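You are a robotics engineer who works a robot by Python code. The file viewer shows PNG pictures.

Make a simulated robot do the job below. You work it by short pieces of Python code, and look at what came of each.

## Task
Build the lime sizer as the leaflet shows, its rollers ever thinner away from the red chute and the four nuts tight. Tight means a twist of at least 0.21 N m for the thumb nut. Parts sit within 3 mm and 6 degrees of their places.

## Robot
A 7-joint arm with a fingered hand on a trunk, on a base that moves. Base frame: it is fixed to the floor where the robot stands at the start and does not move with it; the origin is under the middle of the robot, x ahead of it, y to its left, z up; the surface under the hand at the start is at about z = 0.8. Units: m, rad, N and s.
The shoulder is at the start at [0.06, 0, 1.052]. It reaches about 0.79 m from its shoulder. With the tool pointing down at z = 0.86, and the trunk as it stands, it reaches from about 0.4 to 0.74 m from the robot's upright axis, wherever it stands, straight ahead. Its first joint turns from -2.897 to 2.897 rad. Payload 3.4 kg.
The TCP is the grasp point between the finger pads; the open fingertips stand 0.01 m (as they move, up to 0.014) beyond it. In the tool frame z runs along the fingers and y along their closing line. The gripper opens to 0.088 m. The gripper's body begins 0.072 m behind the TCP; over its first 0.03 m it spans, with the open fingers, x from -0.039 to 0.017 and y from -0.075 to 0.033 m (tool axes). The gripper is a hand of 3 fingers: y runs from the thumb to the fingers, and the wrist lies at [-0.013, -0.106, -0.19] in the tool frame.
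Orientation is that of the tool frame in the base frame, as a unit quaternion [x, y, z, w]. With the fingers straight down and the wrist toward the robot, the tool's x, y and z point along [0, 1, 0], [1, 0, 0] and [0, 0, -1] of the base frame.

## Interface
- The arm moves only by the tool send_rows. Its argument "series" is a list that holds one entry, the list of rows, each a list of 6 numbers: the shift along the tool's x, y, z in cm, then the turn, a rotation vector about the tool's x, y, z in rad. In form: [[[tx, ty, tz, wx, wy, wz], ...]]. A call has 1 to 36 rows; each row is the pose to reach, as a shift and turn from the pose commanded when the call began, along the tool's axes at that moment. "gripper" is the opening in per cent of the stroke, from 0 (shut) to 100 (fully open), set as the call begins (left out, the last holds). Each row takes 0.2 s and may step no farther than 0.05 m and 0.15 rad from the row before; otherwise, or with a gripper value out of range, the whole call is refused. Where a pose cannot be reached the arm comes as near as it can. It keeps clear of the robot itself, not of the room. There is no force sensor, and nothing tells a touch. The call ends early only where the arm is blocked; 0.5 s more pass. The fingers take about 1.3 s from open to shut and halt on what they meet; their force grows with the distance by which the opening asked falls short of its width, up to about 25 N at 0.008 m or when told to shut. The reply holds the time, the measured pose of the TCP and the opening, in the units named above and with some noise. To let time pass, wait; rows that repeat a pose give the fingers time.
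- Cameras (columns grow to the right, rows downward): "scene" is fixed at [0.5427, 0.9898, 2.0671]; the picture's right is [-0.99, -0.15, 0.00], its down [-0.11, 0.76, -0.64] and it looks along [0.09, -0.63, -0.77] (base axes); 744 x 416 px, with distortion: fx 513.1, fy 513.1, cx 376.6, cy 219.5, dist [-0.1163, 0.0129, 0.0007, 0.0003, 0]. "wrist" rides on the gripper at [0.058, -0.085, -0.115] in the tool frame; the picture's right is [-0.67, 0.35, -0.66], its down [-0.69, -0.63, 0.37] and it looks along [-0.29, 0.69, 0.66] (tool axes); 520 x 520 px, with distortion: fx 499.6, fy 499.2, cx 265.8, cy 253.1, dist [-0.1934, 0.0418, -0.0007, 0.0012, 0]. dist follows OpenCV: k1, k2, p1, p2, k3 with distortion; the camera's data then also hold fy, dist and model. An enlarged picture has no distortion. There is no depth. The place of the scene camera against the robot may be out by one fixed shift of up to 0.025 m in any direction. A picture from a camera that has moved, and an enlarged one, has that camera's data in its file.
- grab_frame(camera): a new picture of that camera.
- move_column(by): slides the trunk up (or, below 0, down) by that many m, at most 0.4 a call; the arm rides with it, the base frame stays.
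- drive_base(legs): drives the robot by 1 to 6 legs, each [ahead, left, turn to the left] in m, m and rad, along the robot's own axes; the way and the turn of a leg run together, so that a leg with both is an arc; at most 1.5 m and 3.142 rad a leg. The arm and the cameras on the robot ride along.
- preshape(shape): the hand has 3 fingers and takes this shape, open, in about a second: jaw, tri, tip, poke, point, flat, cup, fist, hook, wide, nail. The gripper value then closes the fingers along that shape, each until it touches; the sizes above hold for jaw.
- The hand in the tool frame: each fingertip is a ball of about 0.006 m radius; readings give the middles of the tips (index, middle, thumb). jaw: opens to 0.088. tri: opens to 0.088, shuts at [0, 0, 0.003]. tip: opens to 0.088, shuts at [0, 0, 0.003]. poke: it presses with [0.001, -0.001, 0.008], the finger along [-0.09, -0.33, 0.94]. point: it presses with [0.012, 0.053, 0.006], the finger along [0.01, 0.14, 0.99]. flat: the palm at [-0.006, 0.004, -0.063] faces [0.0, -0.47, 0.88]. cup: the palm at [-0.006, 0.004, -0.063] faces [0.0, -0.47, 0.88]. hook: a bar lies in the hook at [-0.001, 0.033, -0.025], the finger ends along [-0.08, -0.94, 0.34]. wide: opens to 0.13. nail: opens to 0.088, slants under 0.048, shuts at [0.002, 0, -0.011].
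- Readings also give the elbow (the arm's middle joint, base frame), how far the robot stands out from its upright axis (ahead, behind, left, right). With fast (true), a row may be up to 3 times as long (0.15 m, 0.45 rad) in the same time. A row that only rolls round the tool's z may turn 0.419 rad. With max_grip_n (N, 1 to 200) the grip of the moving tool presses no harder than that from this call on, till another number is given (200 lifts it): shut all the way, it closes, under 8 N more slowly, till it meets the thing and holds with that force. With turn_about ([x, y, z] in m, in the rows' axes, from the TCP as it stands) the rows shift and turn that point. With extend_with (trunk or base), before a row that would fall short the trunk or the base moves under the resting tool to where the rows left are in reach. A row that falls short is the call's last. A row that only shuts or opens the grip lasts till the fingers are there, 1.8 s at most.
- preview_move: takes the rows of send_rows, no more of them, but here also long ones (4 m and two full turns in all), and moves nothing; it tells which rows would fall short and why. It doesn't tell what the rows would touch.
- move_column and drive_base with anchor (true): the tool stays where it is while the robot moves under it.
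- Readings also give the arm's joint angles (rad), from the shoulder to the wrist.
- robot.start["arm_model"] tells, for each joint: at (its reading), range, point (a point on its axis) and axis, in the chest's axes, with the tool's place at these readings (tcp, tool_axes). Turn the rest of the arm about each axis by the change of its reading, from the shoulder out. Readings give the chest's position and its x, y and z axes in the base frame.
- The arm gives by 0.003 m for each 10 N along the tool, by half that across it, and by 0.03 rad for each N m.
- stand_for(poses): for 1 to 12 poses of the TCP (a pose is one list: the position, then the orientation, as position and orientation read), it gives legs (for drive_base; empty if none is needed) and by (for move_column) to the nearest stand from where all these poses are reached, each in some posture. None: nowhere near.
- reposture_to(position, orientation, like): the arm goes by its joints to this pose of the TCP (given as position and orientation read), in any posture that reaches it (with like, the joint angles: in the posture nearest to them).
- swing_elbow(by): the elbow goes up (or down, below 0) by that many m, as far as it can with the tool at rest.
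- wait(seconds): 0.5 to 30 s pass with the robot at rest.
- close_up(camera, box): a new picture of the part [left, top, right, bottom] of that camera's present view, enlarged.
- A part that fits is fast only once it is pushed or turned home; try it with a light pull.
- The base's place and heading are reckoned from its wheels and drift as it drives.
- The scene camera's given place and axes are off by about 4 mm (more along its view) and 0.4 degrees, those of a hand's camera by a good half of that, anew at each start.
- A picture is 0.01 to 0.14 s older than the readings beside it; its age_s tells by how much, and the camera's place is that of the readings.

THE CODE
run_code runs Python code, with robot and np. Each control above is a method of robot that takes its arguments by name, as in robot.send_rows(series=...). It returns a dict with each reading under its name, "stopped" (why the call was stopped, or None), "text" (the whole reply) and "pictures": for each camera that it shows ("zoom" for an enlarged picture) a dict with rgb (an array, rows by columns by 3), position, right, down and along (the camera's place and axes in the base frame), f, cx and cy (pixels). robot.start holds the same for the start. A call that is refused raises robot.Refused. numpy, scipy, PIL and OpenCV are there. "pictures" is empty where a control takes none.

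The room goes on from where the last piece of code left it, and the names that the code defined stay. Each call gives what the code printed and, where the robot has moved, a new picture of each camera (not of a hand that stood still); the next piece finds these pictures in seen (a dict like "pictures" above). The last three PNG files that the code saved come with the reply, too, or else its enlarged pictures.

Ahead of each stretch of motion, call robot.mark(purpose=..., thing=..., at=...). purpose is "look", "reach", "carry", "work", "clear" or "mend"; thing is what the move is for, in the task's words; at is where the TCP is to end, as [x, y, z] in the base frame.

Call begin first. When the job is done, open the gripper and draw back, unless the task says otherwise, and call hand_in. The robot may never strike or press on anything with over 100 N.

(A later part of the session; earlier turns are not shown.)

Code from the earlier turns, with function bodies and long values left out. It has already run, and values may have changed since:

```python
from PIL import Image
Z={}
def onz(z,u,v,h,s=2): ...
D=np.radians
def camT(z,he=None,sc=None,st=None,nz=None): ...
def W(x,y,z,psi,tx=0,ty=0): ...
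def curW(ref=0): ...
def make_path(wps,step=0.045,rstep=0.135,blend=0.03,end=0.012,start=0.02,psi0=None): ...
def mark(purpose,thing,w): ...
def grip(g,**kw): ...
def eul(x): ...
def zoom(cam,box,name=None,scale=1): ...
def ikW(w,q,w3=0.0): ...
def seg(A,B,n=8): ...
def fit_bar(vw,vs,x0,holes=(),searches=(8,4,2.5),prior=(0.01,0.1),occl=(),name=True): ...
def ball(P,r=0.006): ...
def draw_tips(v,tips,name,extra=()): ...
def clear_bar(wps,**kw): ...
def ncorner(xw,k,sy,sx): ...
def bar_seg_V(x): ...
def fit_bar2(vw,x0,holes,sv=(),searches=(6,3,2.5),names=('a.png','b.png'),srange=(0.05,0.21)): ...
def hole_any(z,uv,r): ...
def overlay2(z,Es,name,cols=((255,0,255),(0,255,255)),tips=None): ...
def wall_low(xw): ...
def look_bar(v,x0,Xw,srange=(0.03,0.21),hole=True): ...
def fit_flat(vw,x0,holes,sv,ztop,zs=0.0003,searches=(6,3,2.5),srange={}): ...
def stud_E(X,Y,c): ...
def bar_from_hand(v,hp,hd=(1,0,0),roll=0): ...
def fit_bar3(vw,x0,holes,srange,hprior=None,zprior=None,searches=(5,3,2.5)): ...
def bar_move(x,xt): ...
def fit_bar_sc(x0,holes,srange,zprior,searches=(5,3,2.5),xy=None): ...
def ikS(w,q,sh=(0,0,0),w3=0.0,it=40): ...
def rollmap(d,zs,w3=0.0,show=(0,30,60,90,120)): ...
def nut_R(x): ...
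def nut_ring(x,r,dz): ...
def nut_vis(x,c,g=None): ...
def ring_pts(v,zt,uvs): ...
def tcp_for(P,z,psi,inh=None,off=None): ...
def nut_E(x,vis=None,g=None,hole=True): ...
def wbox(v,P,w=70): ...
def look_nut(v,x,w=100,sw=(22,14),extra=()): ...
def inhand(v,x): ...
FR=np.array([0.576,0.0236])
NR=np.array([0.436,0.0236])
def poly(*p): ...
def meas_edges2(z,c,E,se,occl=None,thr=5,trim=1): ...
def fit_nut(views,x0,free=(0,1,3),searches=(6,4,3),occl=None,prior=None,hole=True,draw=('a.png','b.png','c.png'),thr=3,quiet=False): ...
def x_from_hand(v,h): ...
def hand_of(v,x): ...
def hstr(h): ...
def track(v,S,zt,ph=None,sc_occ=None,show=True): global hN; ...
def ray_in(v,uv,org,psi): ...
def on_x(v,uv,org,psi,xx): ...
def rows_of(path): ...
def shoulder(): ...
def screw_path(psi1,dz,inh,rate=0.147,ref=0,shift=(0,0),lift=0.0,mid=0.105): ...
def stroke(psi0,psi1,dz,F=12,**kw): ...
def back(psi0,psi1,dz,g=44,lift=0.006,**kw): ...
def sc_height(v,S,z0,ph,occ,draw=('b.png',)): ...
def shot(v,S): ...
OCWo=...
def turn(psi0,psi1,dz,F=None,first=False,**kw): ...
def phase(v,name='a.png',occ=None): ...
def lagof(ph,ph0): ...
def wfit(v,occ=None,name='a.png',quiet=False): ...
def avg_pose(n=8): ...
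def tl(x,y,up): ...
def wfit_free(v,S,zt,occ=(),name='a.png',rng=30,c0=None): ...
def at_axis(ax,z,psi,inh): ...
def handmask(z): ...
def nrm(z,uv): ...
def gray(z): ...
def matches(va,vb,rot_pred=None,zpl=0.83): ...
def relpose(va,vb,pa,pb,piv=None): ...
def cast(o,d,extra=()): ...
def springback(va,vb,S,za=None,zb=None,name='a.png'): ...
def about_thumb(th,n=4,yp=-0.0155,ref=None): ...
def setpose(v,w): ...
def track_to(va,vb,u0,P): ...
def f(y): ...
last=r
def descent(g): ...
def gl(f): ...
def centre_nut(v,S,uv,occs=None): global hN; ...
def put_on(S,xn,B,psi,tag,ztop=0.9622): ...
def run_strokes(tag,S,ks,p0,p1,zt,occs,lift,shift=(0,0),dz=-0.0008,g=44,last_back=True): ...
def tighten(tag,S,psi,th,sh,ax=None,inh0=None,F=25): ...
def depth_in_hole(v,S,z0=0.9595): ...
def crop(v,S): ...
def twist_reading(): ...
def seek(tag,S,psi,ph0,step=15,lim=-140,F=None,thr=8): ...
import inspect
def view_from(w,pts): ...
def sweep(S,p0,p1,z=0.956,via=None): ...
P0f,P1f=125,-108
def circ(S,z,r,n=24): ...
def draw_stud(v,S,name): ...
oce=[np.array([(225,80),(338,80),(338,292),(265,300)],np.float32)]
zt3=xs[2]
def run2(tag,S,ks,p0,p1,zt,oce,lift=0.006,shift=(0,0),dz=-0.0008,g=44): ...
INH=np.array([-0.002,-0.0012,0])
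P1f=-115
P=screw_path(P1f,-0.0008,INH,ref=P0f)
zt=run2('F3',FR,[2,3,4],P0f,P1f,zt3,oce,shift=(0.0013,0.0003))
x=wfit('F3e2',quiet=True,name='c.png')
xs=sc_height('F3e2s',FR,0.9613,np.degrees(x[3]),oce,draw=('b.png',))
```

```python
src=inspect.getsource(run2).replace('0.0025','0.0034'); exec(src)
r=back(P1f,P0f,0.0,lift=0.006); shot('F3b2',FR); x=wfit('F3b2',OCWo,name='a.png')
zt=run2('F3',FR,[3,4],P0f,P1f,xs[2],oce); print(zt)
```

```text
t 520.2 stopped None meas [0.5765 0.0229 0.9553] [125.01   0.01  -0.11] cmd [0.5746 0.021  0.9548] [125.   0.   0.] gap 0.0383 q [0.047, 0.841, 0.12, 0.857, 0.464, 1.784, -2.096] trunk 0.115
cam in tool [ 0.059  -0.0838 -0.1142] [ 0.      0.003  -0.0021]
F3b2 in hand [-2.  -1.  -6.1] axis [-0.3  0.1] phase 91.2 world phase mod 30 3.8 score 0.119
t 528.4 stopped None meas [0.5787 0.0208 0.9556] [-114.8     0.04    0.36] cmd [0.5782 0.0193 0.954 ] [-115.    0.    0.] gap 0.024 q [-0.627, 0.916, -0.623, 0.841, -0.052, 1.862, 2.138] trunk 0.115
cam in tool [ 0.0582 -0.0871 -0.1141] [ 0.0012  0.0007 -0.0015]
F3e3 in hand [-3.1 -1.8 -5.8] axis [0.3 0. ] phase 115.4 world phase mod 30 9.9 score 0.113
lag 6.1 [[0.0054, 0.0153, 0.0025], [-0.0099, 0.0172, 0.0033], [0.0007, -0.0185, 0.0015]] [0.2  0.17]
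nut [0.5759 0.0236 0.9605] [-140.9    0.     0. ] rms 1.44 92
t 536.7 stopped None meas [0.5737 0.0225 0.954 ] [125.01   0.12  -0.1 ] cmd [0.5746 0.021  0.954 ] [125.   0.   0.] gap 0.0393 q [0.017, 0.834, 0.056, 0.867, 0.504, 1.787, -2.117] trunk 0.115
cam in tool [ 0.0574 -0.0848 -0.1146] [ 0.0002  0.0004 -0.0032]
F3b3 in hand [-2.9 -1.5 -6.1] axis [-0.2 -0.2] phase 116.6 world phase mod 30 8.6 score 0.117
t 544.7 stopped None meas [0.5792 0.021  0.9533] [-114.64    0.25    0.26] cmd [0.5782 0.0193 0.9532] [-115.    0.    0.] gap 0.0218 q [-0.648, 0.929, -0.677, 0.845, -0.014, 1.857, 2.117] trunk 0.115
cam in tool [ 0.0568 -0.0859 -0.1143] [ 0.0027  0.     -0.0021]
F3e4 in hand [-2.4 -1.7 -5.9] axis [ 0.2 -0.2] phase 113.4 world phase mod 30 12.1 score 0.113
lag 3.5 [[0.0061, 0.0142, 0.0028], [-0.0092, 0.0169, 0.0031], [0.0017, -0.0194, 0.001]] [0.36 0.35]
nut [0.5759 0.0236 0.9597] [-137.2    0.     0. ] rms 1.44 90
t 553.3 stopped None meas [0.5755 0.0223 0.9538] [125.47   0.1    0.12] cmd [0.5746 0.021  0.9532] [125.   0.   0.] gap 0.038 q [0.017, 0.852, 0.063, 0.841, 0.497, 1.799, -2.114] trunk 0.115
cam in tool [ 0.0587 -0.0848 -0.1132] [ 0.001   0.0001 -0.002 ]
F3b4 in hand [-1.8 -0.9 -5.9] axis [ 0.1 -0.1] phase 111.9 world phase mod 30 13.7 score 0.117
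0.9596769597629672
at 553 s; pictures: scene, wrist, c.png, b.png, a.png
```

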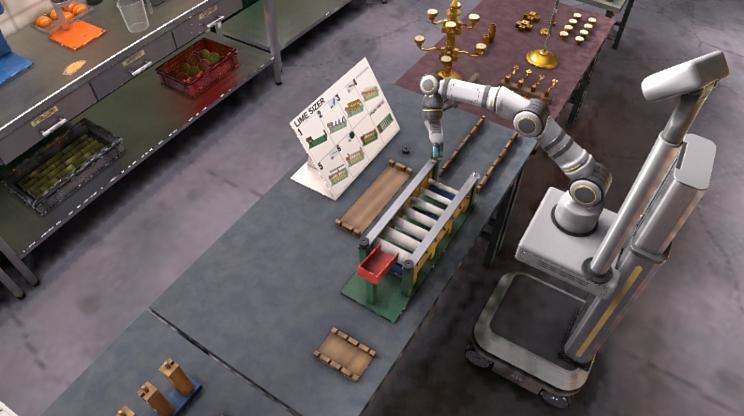

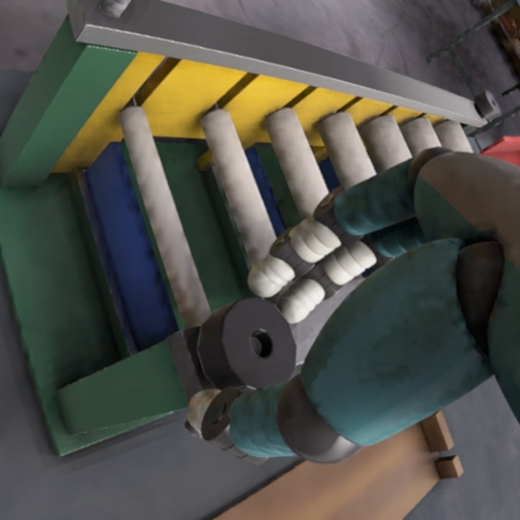

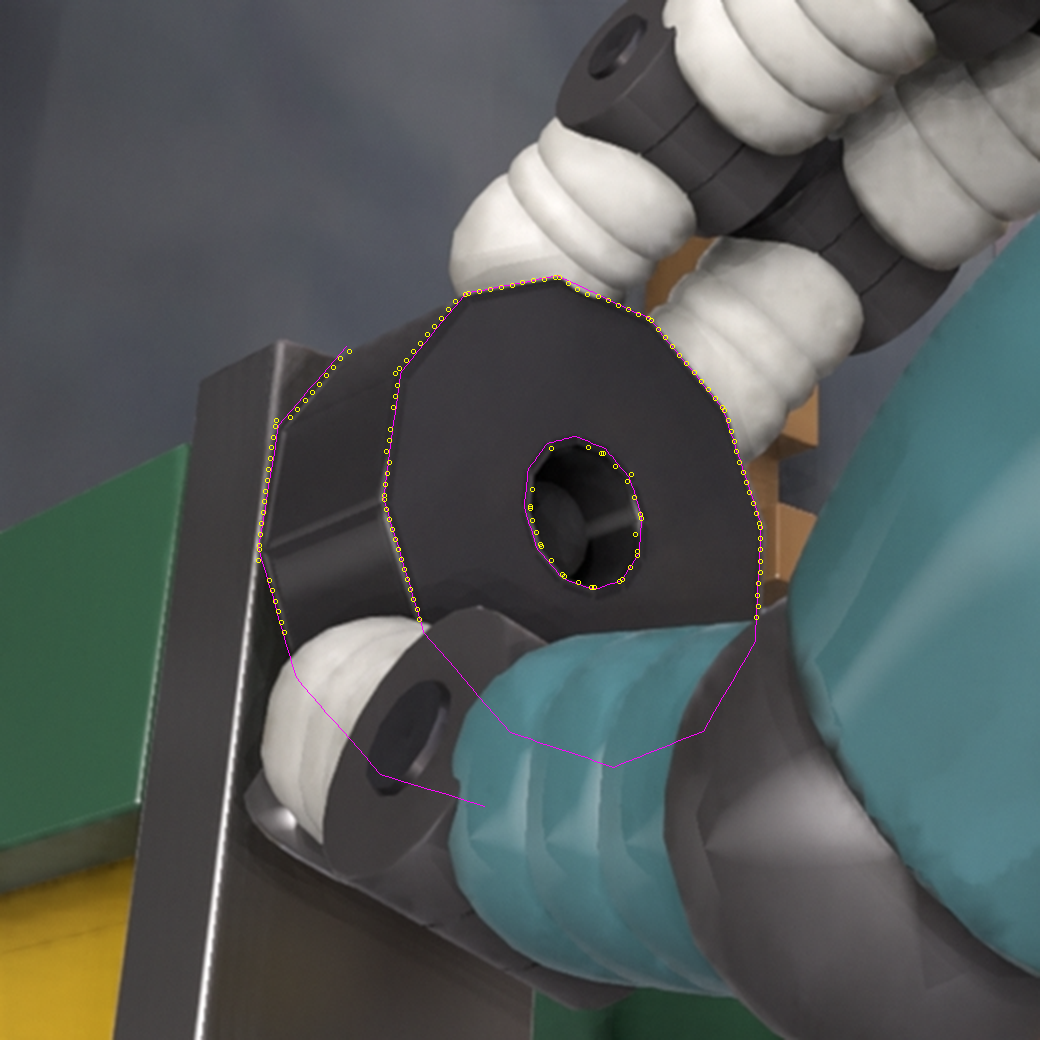

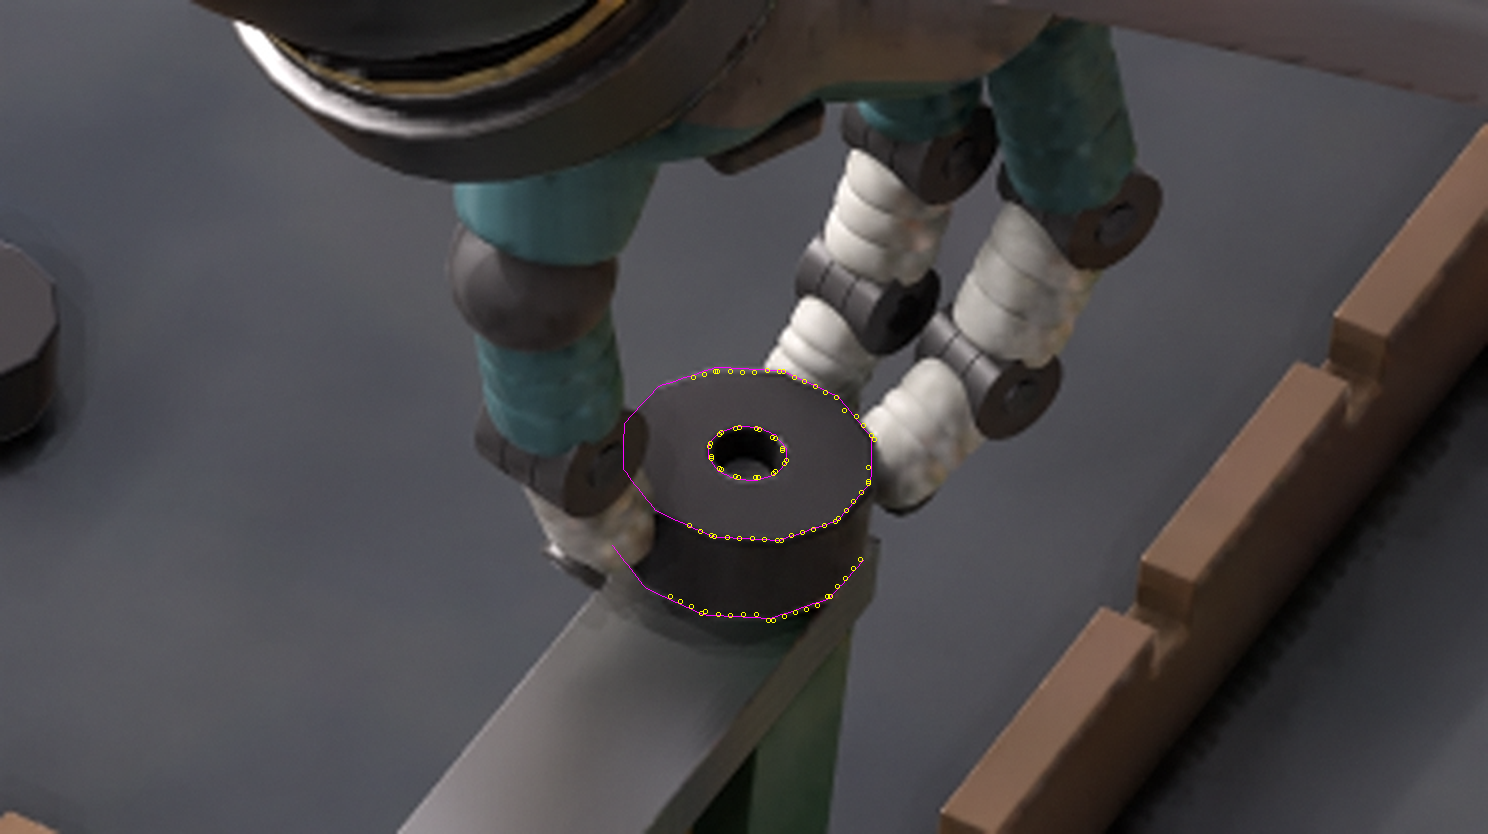

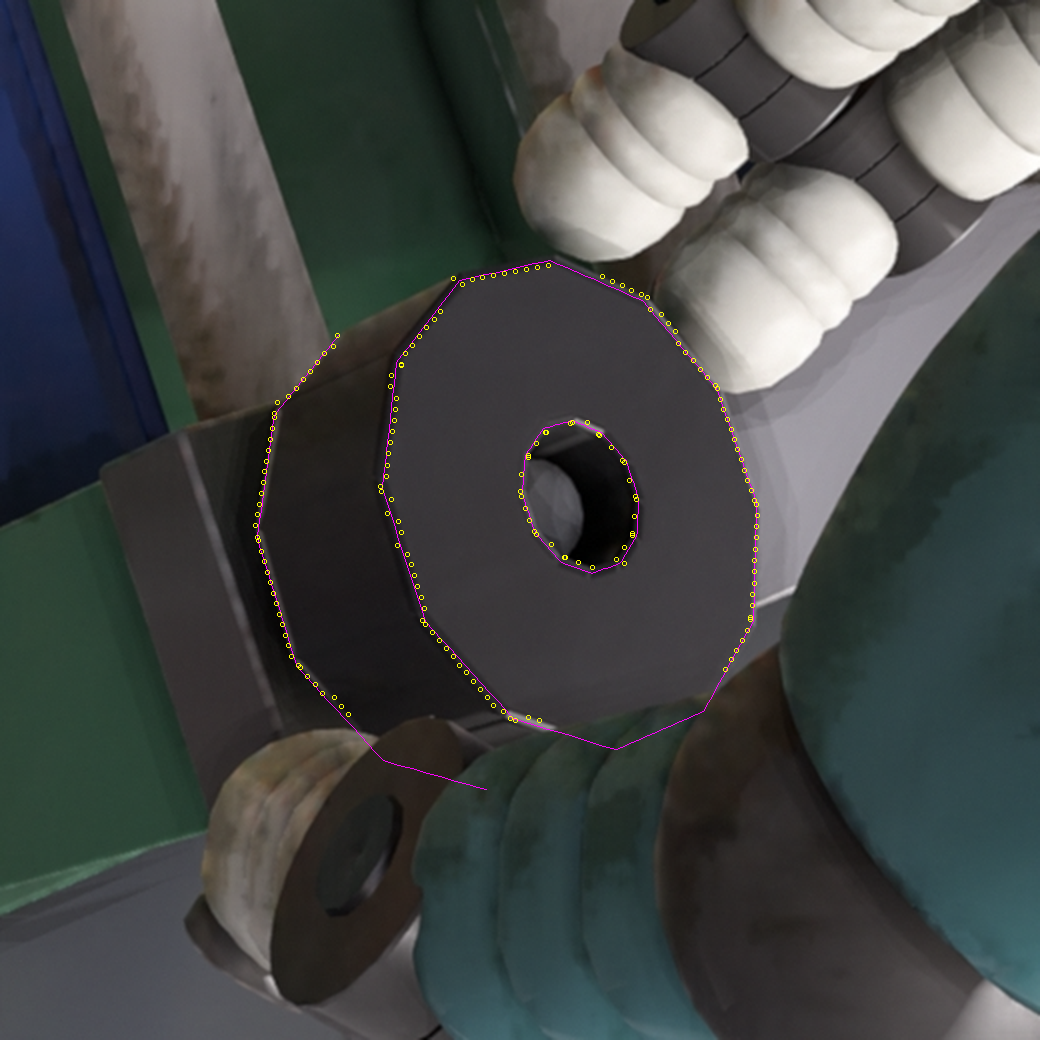

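```python
mark('work','far right thumb nut',curW(D(P0f)))
r=turn(P0f,35,-0.0003,F=12,first=True); psi=35
shot('F3e5',FR); ph0,x=phase('F3e5',name='a.png'); print('world lag',(np.degrees(x[3])-(13.7-90)+12)%30-12,twist_reading())
Image.fromarray(Z['F3e5s']['rgb']).save('b.png')
```

```text
t 557.4 stopped None meas [0.5757 0.0246 0.9532] [35.4  -0.07 -0.09] cmd [0.5768 0.0235 0.9529] [35.  0.  0.] gap 0.0222 q [-0.201, 0.213, -0.169, 1.815, 0.625, 0.637, -0.974] trunk 0.115
[[0.0047, 0.0156, 0.0026], [-0.0103, 0.0158, 0.0033], [0.0004, -0.019, 0.0017]]
cam in tool [ 0.061  -0.0838 -0.1147] [-0.0007  0.0037 -0.0019]
F3e5 in hand [-2.2 -1.7 -5.4] axis [-0.3  0.2] phase 110.9 world phase mod 30 14.5 score 0.120
world lag 0.7896304572206816 [0.4  0.31]
at 557 s; pictures: scene, wrist, a.png, b.png
```

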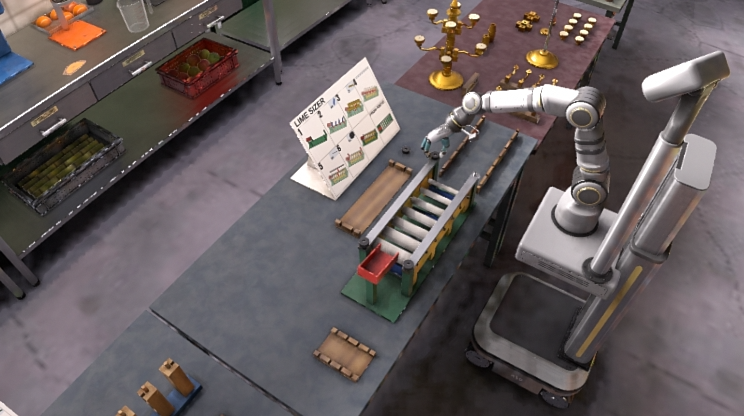

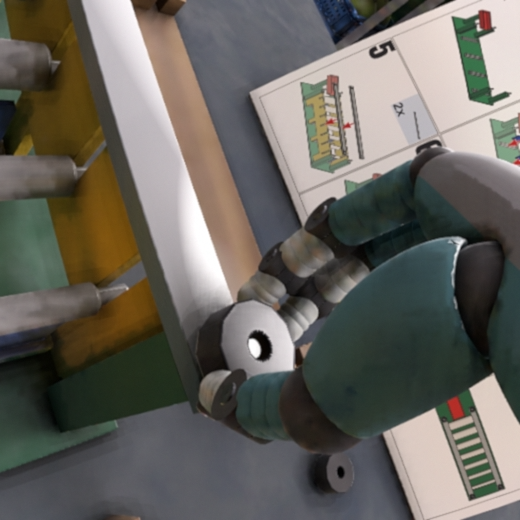

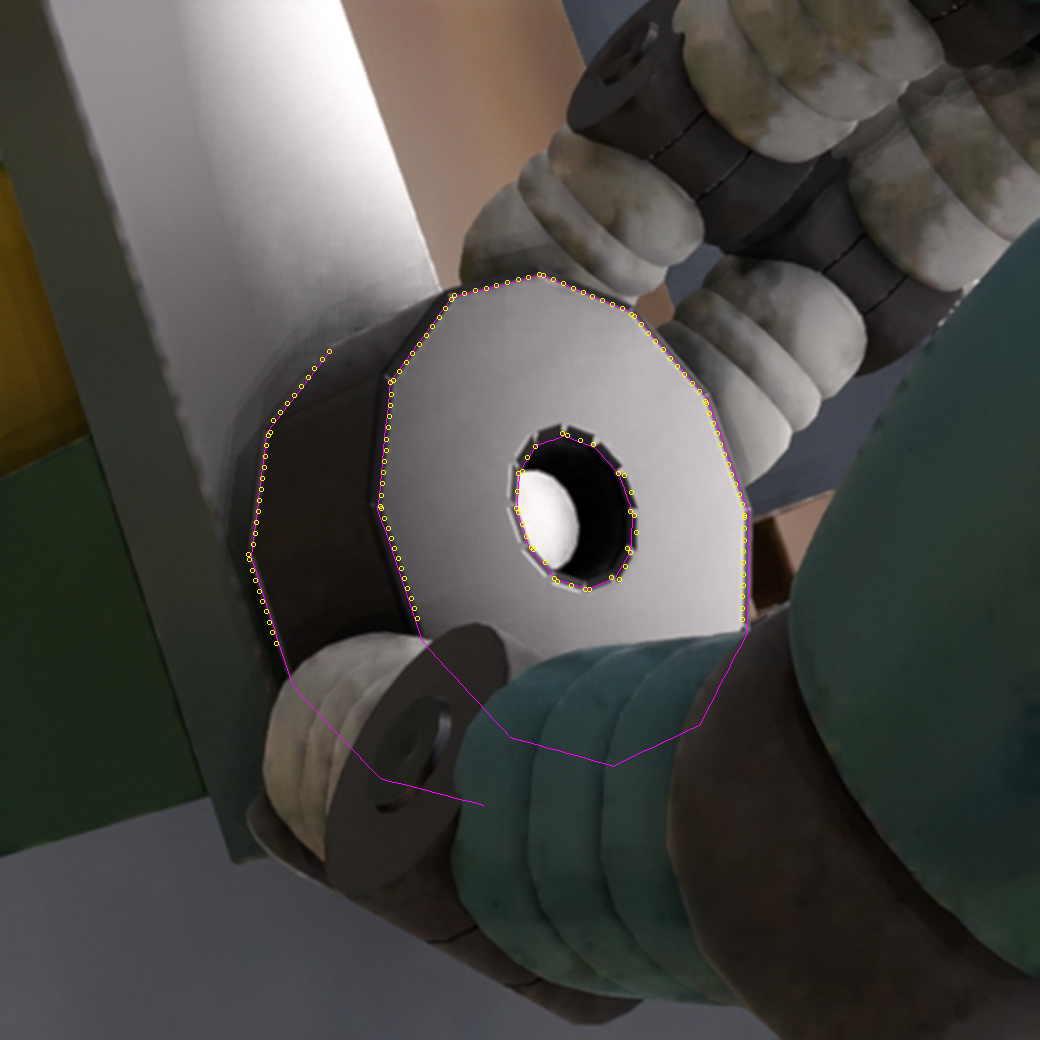

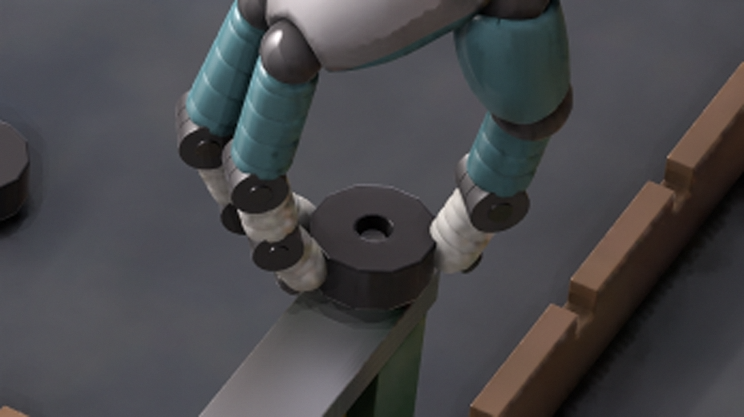

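```python
depth_in_hole('F3e5s',FR)
psi,lag=seek('F3',FR,psi,ph0,step=15,lim=-75,F=18,thr=7); print(psi,lag)
```

```text
F3e5s rim 0.95925 stud 0.95585  diff 3.40 mm
t 558.6 stopped None meas [0.5783 0.0262 0.9528] [20.31 -0.09 -0.24] cmd [0.5774 0.0235 0.9529] [20.  0.  0.] gap 0.0197 q [-0.342, 0.171, -0.248, 1.873, 0.375, 0.496, -0.503] trunk 0.115
cam in tool [ 0.0585 -0.087  -0.1156] [ 0.0012 -0.0002 -0.0018]
F3k0 in hand [-2.2 -2.1 -5.3] axis [-0.3  0.1] phase 112.0 world phase mod 30 28.4 score 0.118
psi 20 lag -1.2 [[0.0041, 0.0154, 0.003], [-0.0088, 0.015, 0.0029], [0.001, -0.0188, 0.0036]] wind-up [0.31 0.3 ]
t 560.0 stopped None meas [0.5786 0.0259 0.9525] [ 5.15 -0.19 -0.13] cmd [0.578  0.0233 0.9529] [5. 0. 0.] gap 0.0197 q [-0.546, 0.161, -0.386, 1.895, -0.021, 0.456, 0.127] trunk 0.115
cam in tool [ 0.0594 -0.0862 -0.1151] [-0.0006 -0.0002 -0.0036]
F3k1 in hand [-2.2 -1.9 -5.6] axis [-0.3  0.1] phase 110.9 world phase mod 30 14.4 score 0.119
psi 5 lag -0.0 [[0.0041, 0.0154, 0.003], [-0.0091, 0.0164, 0.003], [-0.0006, -0.0188, 0.0031]] wind-up [0.15 0.1 ]
t 561.1 stopped None meas [0.5781 0.025  0.9536] [-9.82 -0.15 -0.21] cmd [0.5785 0.023  0.9529] [-10.   0.   0.] gap 0.0197 q [-0.73, 0.19, -0.511, 1.873, -0.335, 0.536, 0.681] trunk 0.115
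cam in tool [ 0.059  -0.0865 -0.115 ] [ 0.0004 -0.0007 -0.0002]
F3k2 in hand [-2.  -1.7 -5.5] axis [-0.2  0.1] phase 110.7 world phase mod 30 29.5 score 0.116
psi -10 lag 0.1 [[0.0041, 0.0154, 0.003], [-0.0092, 0.0144, 0.0029], [0.0015, -0.0201, 0.0031]] wind-up [0.18 0.22]
t 562.0 stopped None meas [0.5796 0.0246 0.9527] [-24.61  -0.11  -0.04] cmd [0.5789 0.0225 0.9529] [-25.   0.   0.] gap 0.0197 q [-0.899, 0.262, -0.651, 1.813, -0.436, 0.674, 1.031] trunk 0.115
cam in tool [ 0.058  -0.0866 -0.1152] [-0.0005  0.0023 -0.002 ]
F3k3 in hand [-1.9 -1.7 -5.4] axis [-0.2  0.1] phase 112.3 world phase mod 30 13.1 score 0.116
psi -25 lag -1.4 [[0.0041, 0.0154, 0.003], [-0.0092, 0.0144, 0.0029], [0.0002, -0.0198, 0.0029]] wind-up [0.39 0.41]
t 563.1 stopped None meas [0.5801 0.0246 0.9524] [-39.67  -0.25   0.06] cmd [0.5791 0.022  0.9529] [-40.   0.   0.] gap 0.0197 q [-0.953, 0.356, -0.693, 1.717, -0.442, 0.843, 1.288] trunk 0.115
cam in tool [ 0.0572 -0.0872 -0.1149] [ 0.0022  0.0021 -0.0024]
F3k4 in hand [-2.3 -1.8 -5.8] axis [-0.1  0.4] phase 109.8 world phase mod 30 0.7 score 0.116
psi -40 lag 1.1 [[0.0041, 0.0154, 0.003], [-0.009, 0.0169, 0.0025], [0.0002, -0.0198, 0.0029]] wind-up [0.33 0.3 ]
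t 564.0 stopped None meas [0.5803 0.0236 0.9528] [-54.64  -0.25   0.21] cmd [0.5793 0.0214 0.9529] [-55.   0.   0.] gap 0.0197 q [-0.956, 0.466, -0.712, 1.588, -0.377, 1.03, 1.47] trunk 0.115
cam in tool [ 0.0579 -0.0876 -0.1155] [-0.0014 -0.0007 -0.0008]
F3k5 in hand [-2.9 -2.  -6. ] axis [0.2 0.2] phase 106.4 world phase mod 30 18.9 score 0.117
psi -55 lag 4.5 [[0.0041, 0.0154, 0.003], [-0.009, 0.0169, 0.0025], [-0.0022, -0.0186, 0.0024]] wind-up [0.36 0.33]
t 565.2 stopped None meas [0.5801 0.0231 0.9528] [-69.79   0.12   0.11] cmd [0.5792 0.0208 0.9529] [-70.   0.   0.] gap 0.0198 q [-0.922, 0.585, -0.723, 1.433, -0.286, 1.229, 1.623] trunk 0.115
cam in tool [ 0.0572 -0.0876 -0.1152] [ 0.0027  0.0013 -0.0023]
F3k6 in hand [-2.6 -1.6 -5.9] axis [ 0. -0.] phase 102.9 world phase mod 30 7.5 score 0.113
psi -70 lag 8.0 [[0.0054, 0.0153, 0.0024], [-0.0088, 0.0165, 0.0038], [-0.0022, -0.0186, 0.0024]] wind-up [0.21 0.22]
-70 7.978633192714099
at 565 s; pictures: scene, wrist, a.png
```

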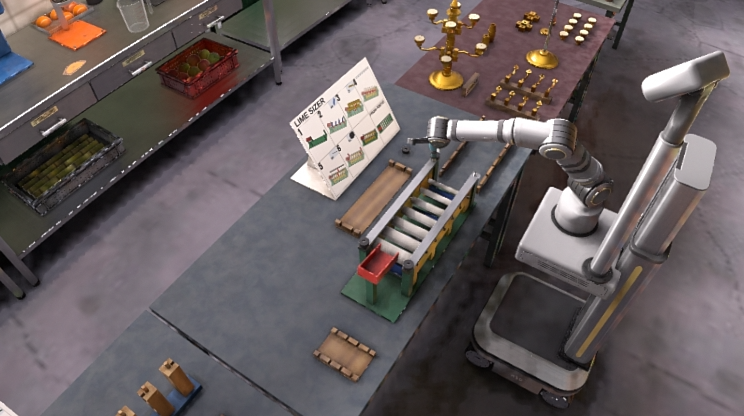

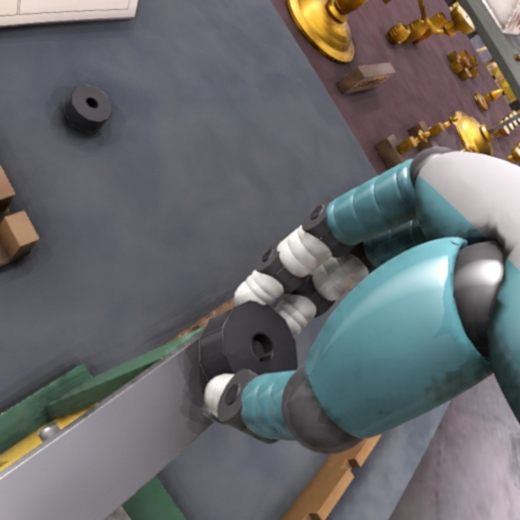

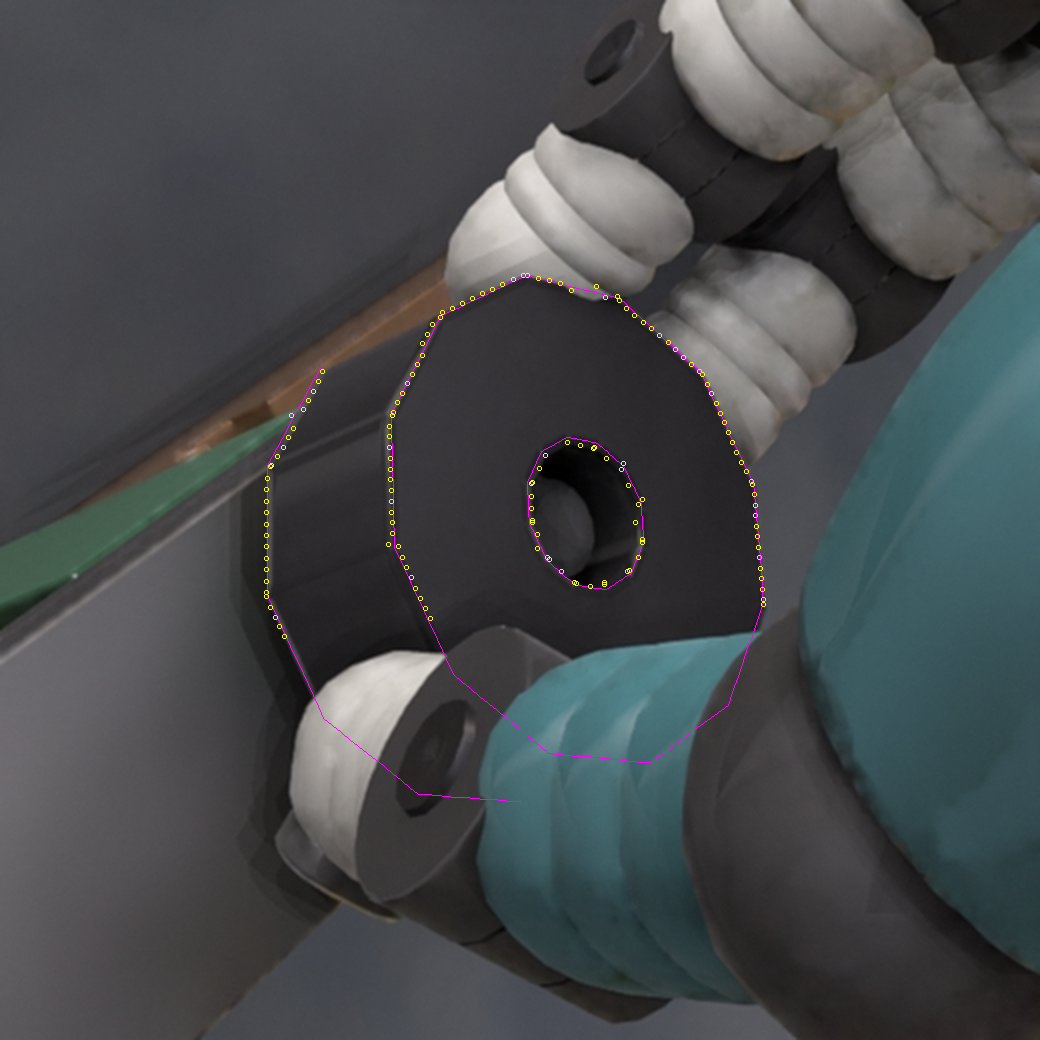

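```python
psi,inhT,h=tighten('T3a',FR,psi,14,0.0045,inh0=INH.copy()); print(psi,inhT,twist_reading())
```

```text
t 566.8 stopped None meas [0.5788 0.0235 0.9532] [-83.38  -0.13   0.6 ] cmd [0.5746 0.0198 0.9529] [-84.   0.   0.] gap 0.018 q [-0.881, 0.681, -0.735, 1.299, -0.208, 1.401, 1.768] trunk 0.115
[[0.0025, 0.0155, 0.0032], [-0.0102, 0.0151, 0.0029], [0.0026, -0.0195, 0.0027]]
cam in tool [ 0.0576 -0.0849 -0.113 ] [ 0.0022  0.0019 -0.0046]
T3a in hand [-1.6 -1.7 -5.7] axis [0.4 0.2] phase 112.3 world phase mod 30 14.5 score 0.111
give about 4.1 mm
-84 [ 0.0025 -0.0012  0.    ] [0.62 0.62]
at 567 s; pictures: scene, wrist, a.png
```

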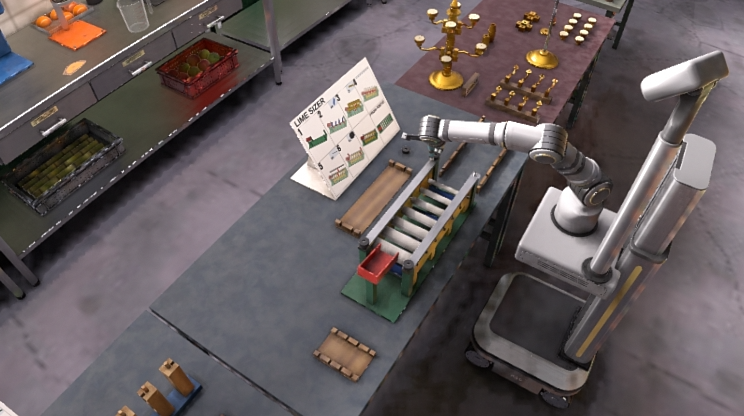

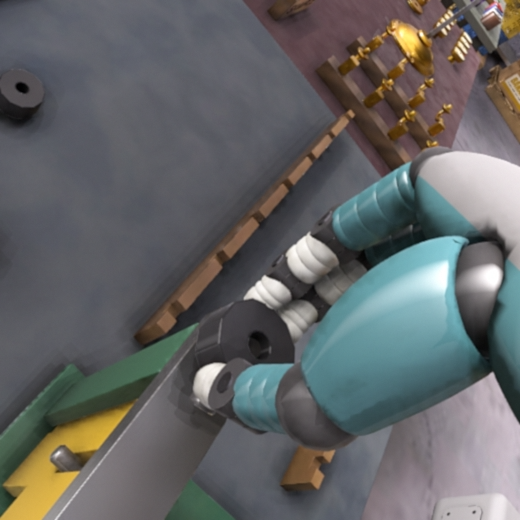

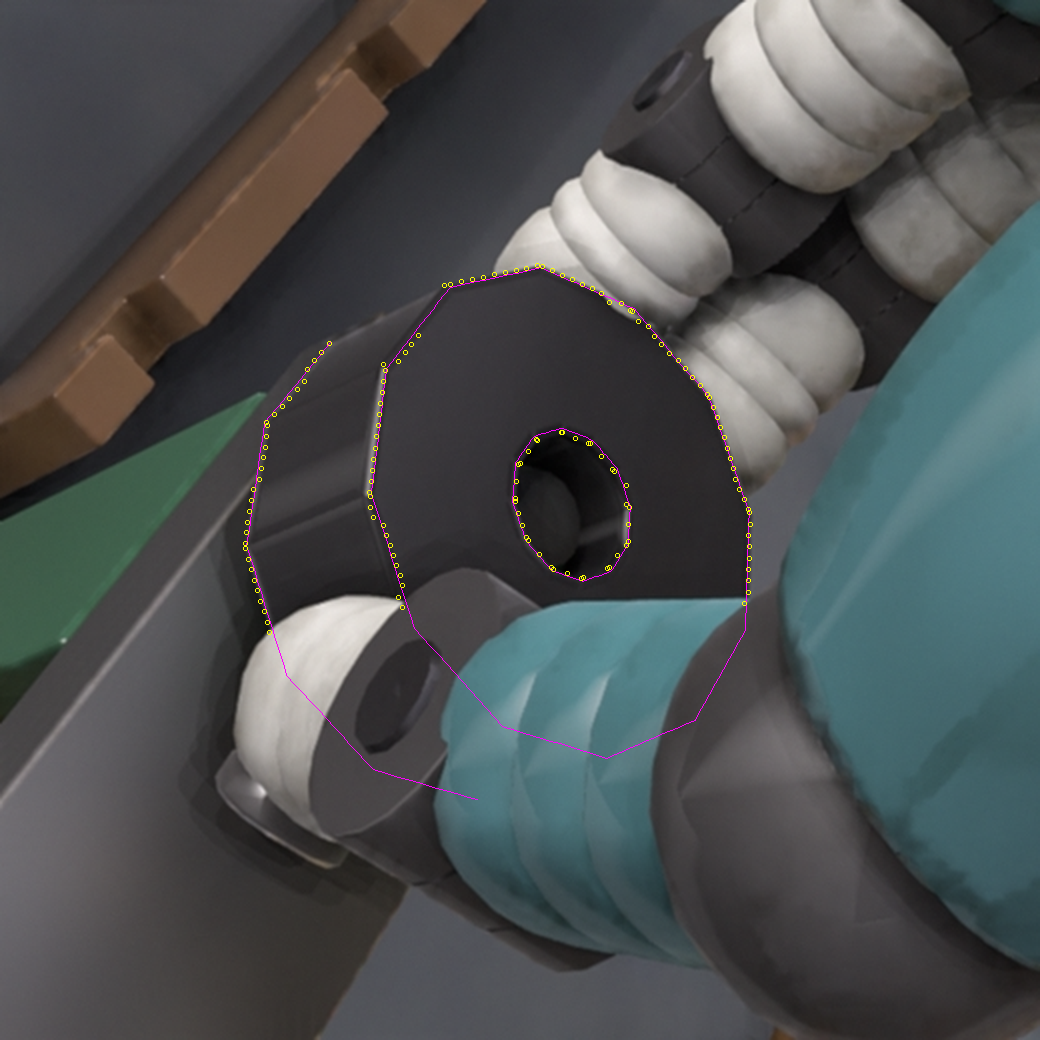

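```python
psi,inhT,h=tighten('T3b',FR,psi,12,0.0005,inh0=inhT,F=None); print(psi,inhT,twist_reading())
```

```text
t 567.8 stopped None meas [0.5791 0.0236 0.9532] [-94.87   0.01   0.47] cmd [0.5738 0.0203 0.9529] [-96.   0.   0.] gap 0.0182 q [-0.82, 0.773, -0.738, 1.154, -0.126, 1.564, 1.883] trunk 0.115
[[0.0037, 0.0153, 0.0023], [-0.0102, 0.0151, 0.0029], [-0.0007, -0.0187, 0.0026]]
cam in tool [ 0.0579 -0.0845 -0.114 ] [ 0.0013 -0.0001 -0.0007]
T3b in hand [-1.9 -1.5 -5.9] axis [0.5 0. ] phase 102.4 world phase mod 30 12.9 score 0.114
give about 4.9 mm
-96 [ 0.003  -0.0012  0.    ] [1.13 0.99]
at 568 s; pictures: scene, wrist, a.png
```

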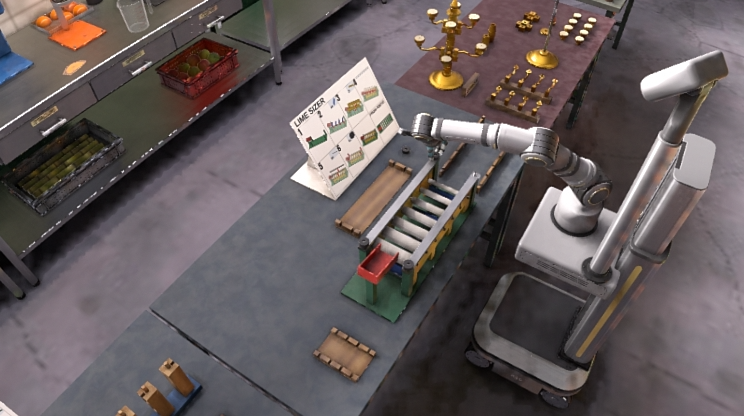

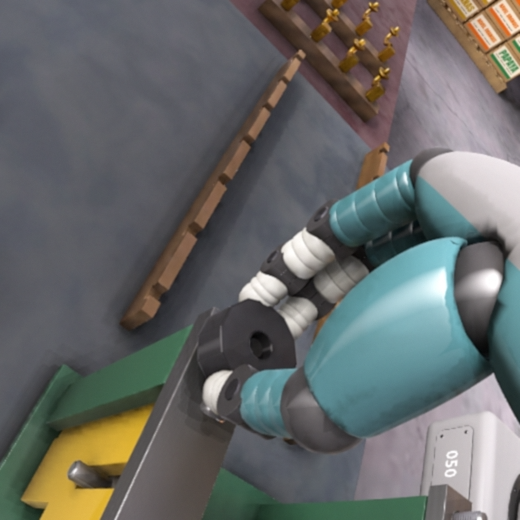

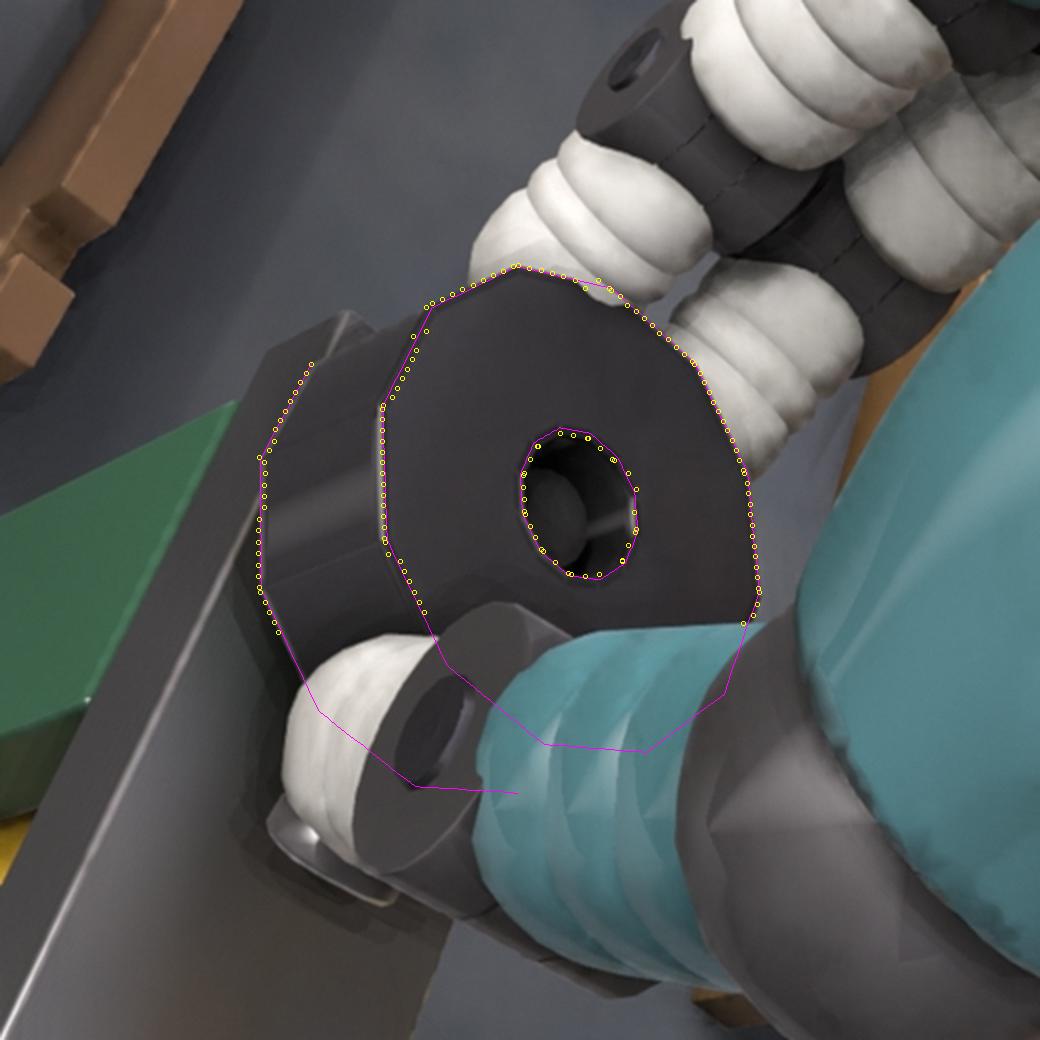

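```python
c=curW(D(psi)); mark('clear','far right thumb nut',c)
r=grip(58); shot('T3r',FR); Z['T3rf']=zoom('wrist',[0,0,520,520]); print(twist_reading())
T=springback('T3rf','T3bf',FR,'T3r','T3b')
x=wfit_free('T3r',FR,0.9591,name='b.png'); print(hstr(hand_of('T3r',x))); depth_in_hole('T3rs',FR)
```

```text
t 569.2 stopped None meas [0.574  0.0221 0.9535] [-95.48   0.06   0.22] cmd [0.5738 0.0203 0.9529] [-96.   0.   0.] gap 0.0491 q [-0.822, 0.771, -0.738, 1.157, -0.122, 1.573, 1.888] trunk 0.115
cam in tool [ 0.0581 -0.0855 -0.1142] [ 0.0005  0.0011 -0.0021]
[0.52 0.46]
shift (tool, mm) [ 4.33 -0.74  0.31] turn (deg) [-0.137 -0.347  0.62 ] sd 0.005 n [159, 8] inl 0.89 F [29.2  2.2 -1. ] torque on nut 0.423 N m
T3r [0.5763 0.0236 0.9589] world phase mod 30 12.4 score 0.078
in hand [ 2.6 -2.6 -6.1] axis [ 0.1 -0. ] phase -17.8
T3rs rim 0.95900 stud 0.95577  diff 3.23 mm
at 569 s; pictures: scene, wrist, a.png, b.png
```

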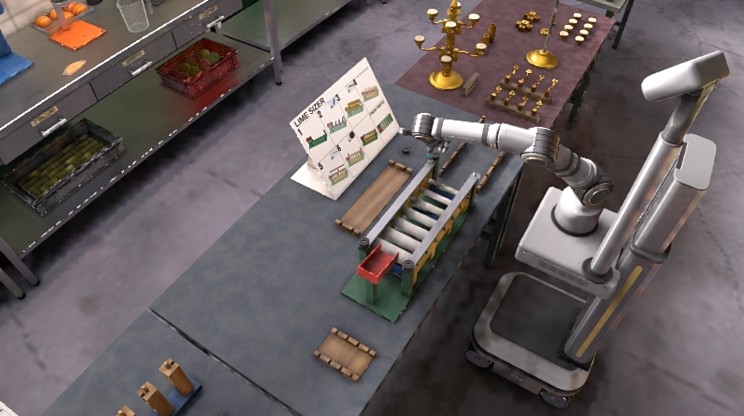

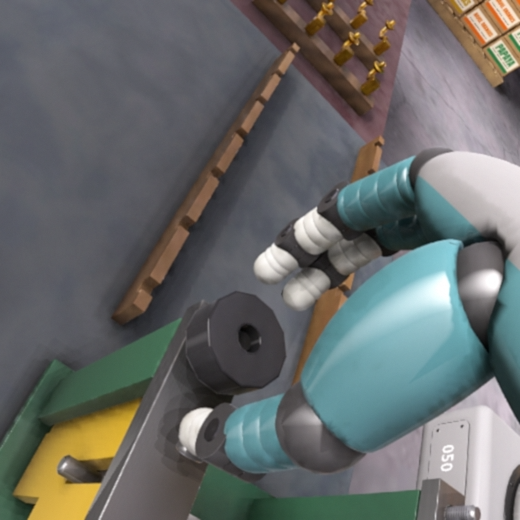

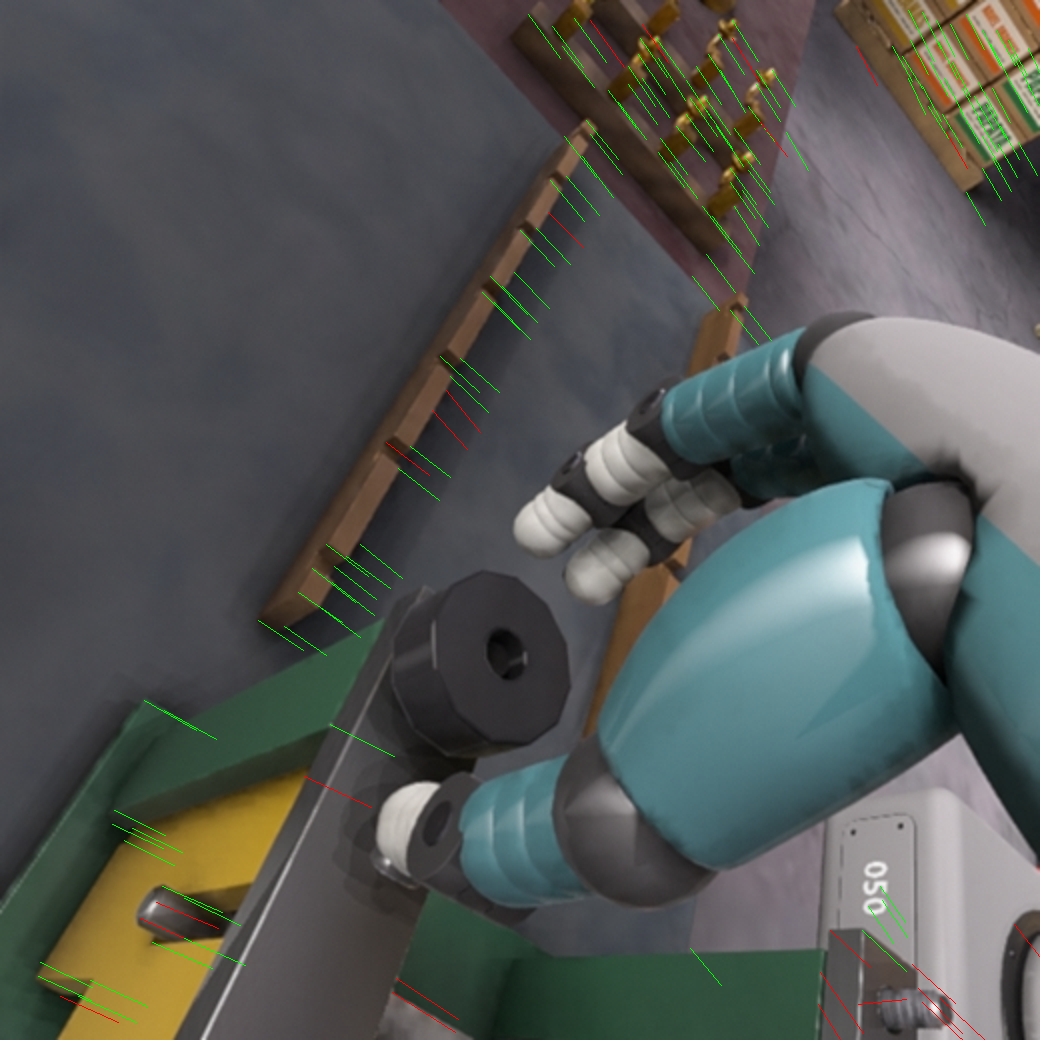

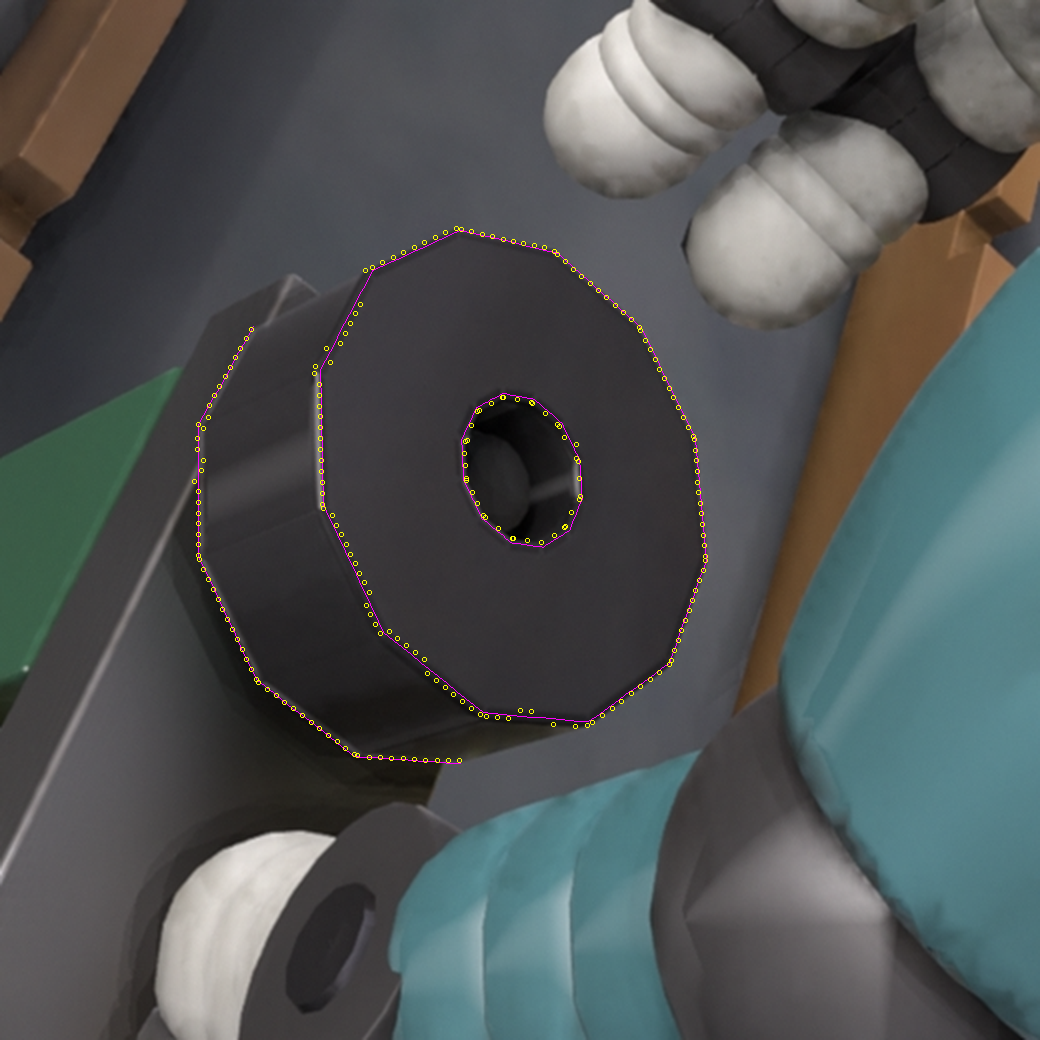

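```python
x4=fit_nut(['s5a'],np.r_[0.7384,-0.081,0.821,D(21),0,0],free=(0,1,3),searches=(4,3,3),draw=('a.png',),thr=2)
c=camT(Z['s5'])
for uv in ((338,68),(440,222),(537,368),(570,440)): print('leaflet foot',onz(c,uv[0],uv[1],0.805))
c=camT(Z['p3'])
for uv in ((165,325),(450,290),(497,233)): print('tray',onz(c,uv[0],uv[1],0.805))
OFF=np.array([0.001,0.003,0.0])
g4=tcp_for(np.array([0.7384,-0.081]),0.8158,36)
def sweep2(S,p0,p1,via,psi0,z=0.956):
    q=np.array(last['joint angles'])
    for w in make_path(via+[tcp_for(S,z,p0)],psi0=psi0): o=ikW(w,q,0.3); q=o[0]
    for ps in np.arange(p0,p1-1,-5):
        o=ikW(tcp_for(S,z,ps),q,0.3); dq=np.abs(o[0]-q).max(); q=o[0]
        if int(p0-ps)%15==0 or o[1]>1e-4: print(ps,np.round(q,2),'dq %.2f'%dq,'' if o[1]<1e-4 else 'ERR %.4f'%o[1])
sweep2(NR,180,-150,[W(0.65,-0.05,1.0,-20),g4,W(0.6,-0.06,1.0,80)],psi)
```

```text
nut [ 0.7387 -0.0809  0.821 ] [21.3  0.   0. ] rms 1.29 113
leaflet foot [0.8341 0.1433 0.805 ]
leaflet foot [0.835  0.0381 0.805 ]
leaflet foot [ 0.8362 -0.0657  0.805 ]
leaflet foot [ 0.8243 -0.1128  0.805 ]
tray [ 0.6641 -0.0005  0.805 ]
tray [ 0.7504 -0.002   0.805 ]
tray [0.783  0.0144 0.805 ]
180 [ 0.14  0.43  0.46  1.55  0.03  1.81 -2.78] dq 0.00 
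165 [ 0.16  0.4   0.4   1.58  0.16  1.75 -2.63] dq 0.05 
150 [ 0.2   0.35  0.36  1.65  0.29  1.67 -2.48] dq 0.05 
135 [ 0.24  0.28  0.33  1.73  0.4   1.57 -2.33] dq 0.05 
120 [ 0.28  0.21  0.31  1.83  0.51  1.46 -2.19] dq 0.05 
105 [ 0.33  0.12  0.3   1.93  0.6   1.34 -2.05] dq 0.05 
90 [ 0.36  0.02  0.3   2.05  0.69  1.21 -1.91] dq 0.05 
75 [ 0.37 -0.09  0.3   2.16  0.77  1.07 -1.75] dq 0.06 
60 [ 0.36 -0.2   0.3   2.26  0.82  0.92 -1.55] dq 0.07 
45 [ 0.32 -0.3   0.3   2.34  0.81  0.76 -1.29] dq 0.10 
30 [ 0.24 -0.37  0.3   2.4   0.68  0.59 -0.91] dq 0.15 
15 [ 0.13 -0.41  0.3   2.43  0.34  0.48 -0.31] dq 0.23 
0 [ 0.01 -0.4   0.3   2.42 -0.16  0.49  0.45] dq 0.25 
-15 [-0.11 -0.35  0.3   2.38 -0.51  0.64  1.04] dq 0.17 
-30 [-0.19 -0.26  0.3   2.31 -0.65  0.84  1.43] dq 0.11 
-45 [-0.25 -0.16  0.3   2.22 -0.69  1.03  1.71] dq 0.09 
-60 [-0.28 -0.05  0.3   2.12 -0.68  1.22  1.93] dq 0.07 
-75 [-0.29  0.05  0.3   2.01 -0.63  1.38  2.13] dq 0.06 
-90 [-0.29  0.15  0.28  1.89 -0.56  1.52  2.32] dq 0.06 
-105 [-0.28  0.23  0.26  1.79 -0.48  1.63  2.49] dq 0.06 
-120 [-0.28  0.3   0.21  1.7  -0.37  1.72  2.67] dq 0.06 
-135 [-0.29  0.35  0.14  1.62 -0.25  1.79  2.83] dq 0.06 
-150 [-0.32  0.39  0.03  1.57 -0.11  1.82  2.99] dq 0.05
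at 569 s; pictures: a.png
```

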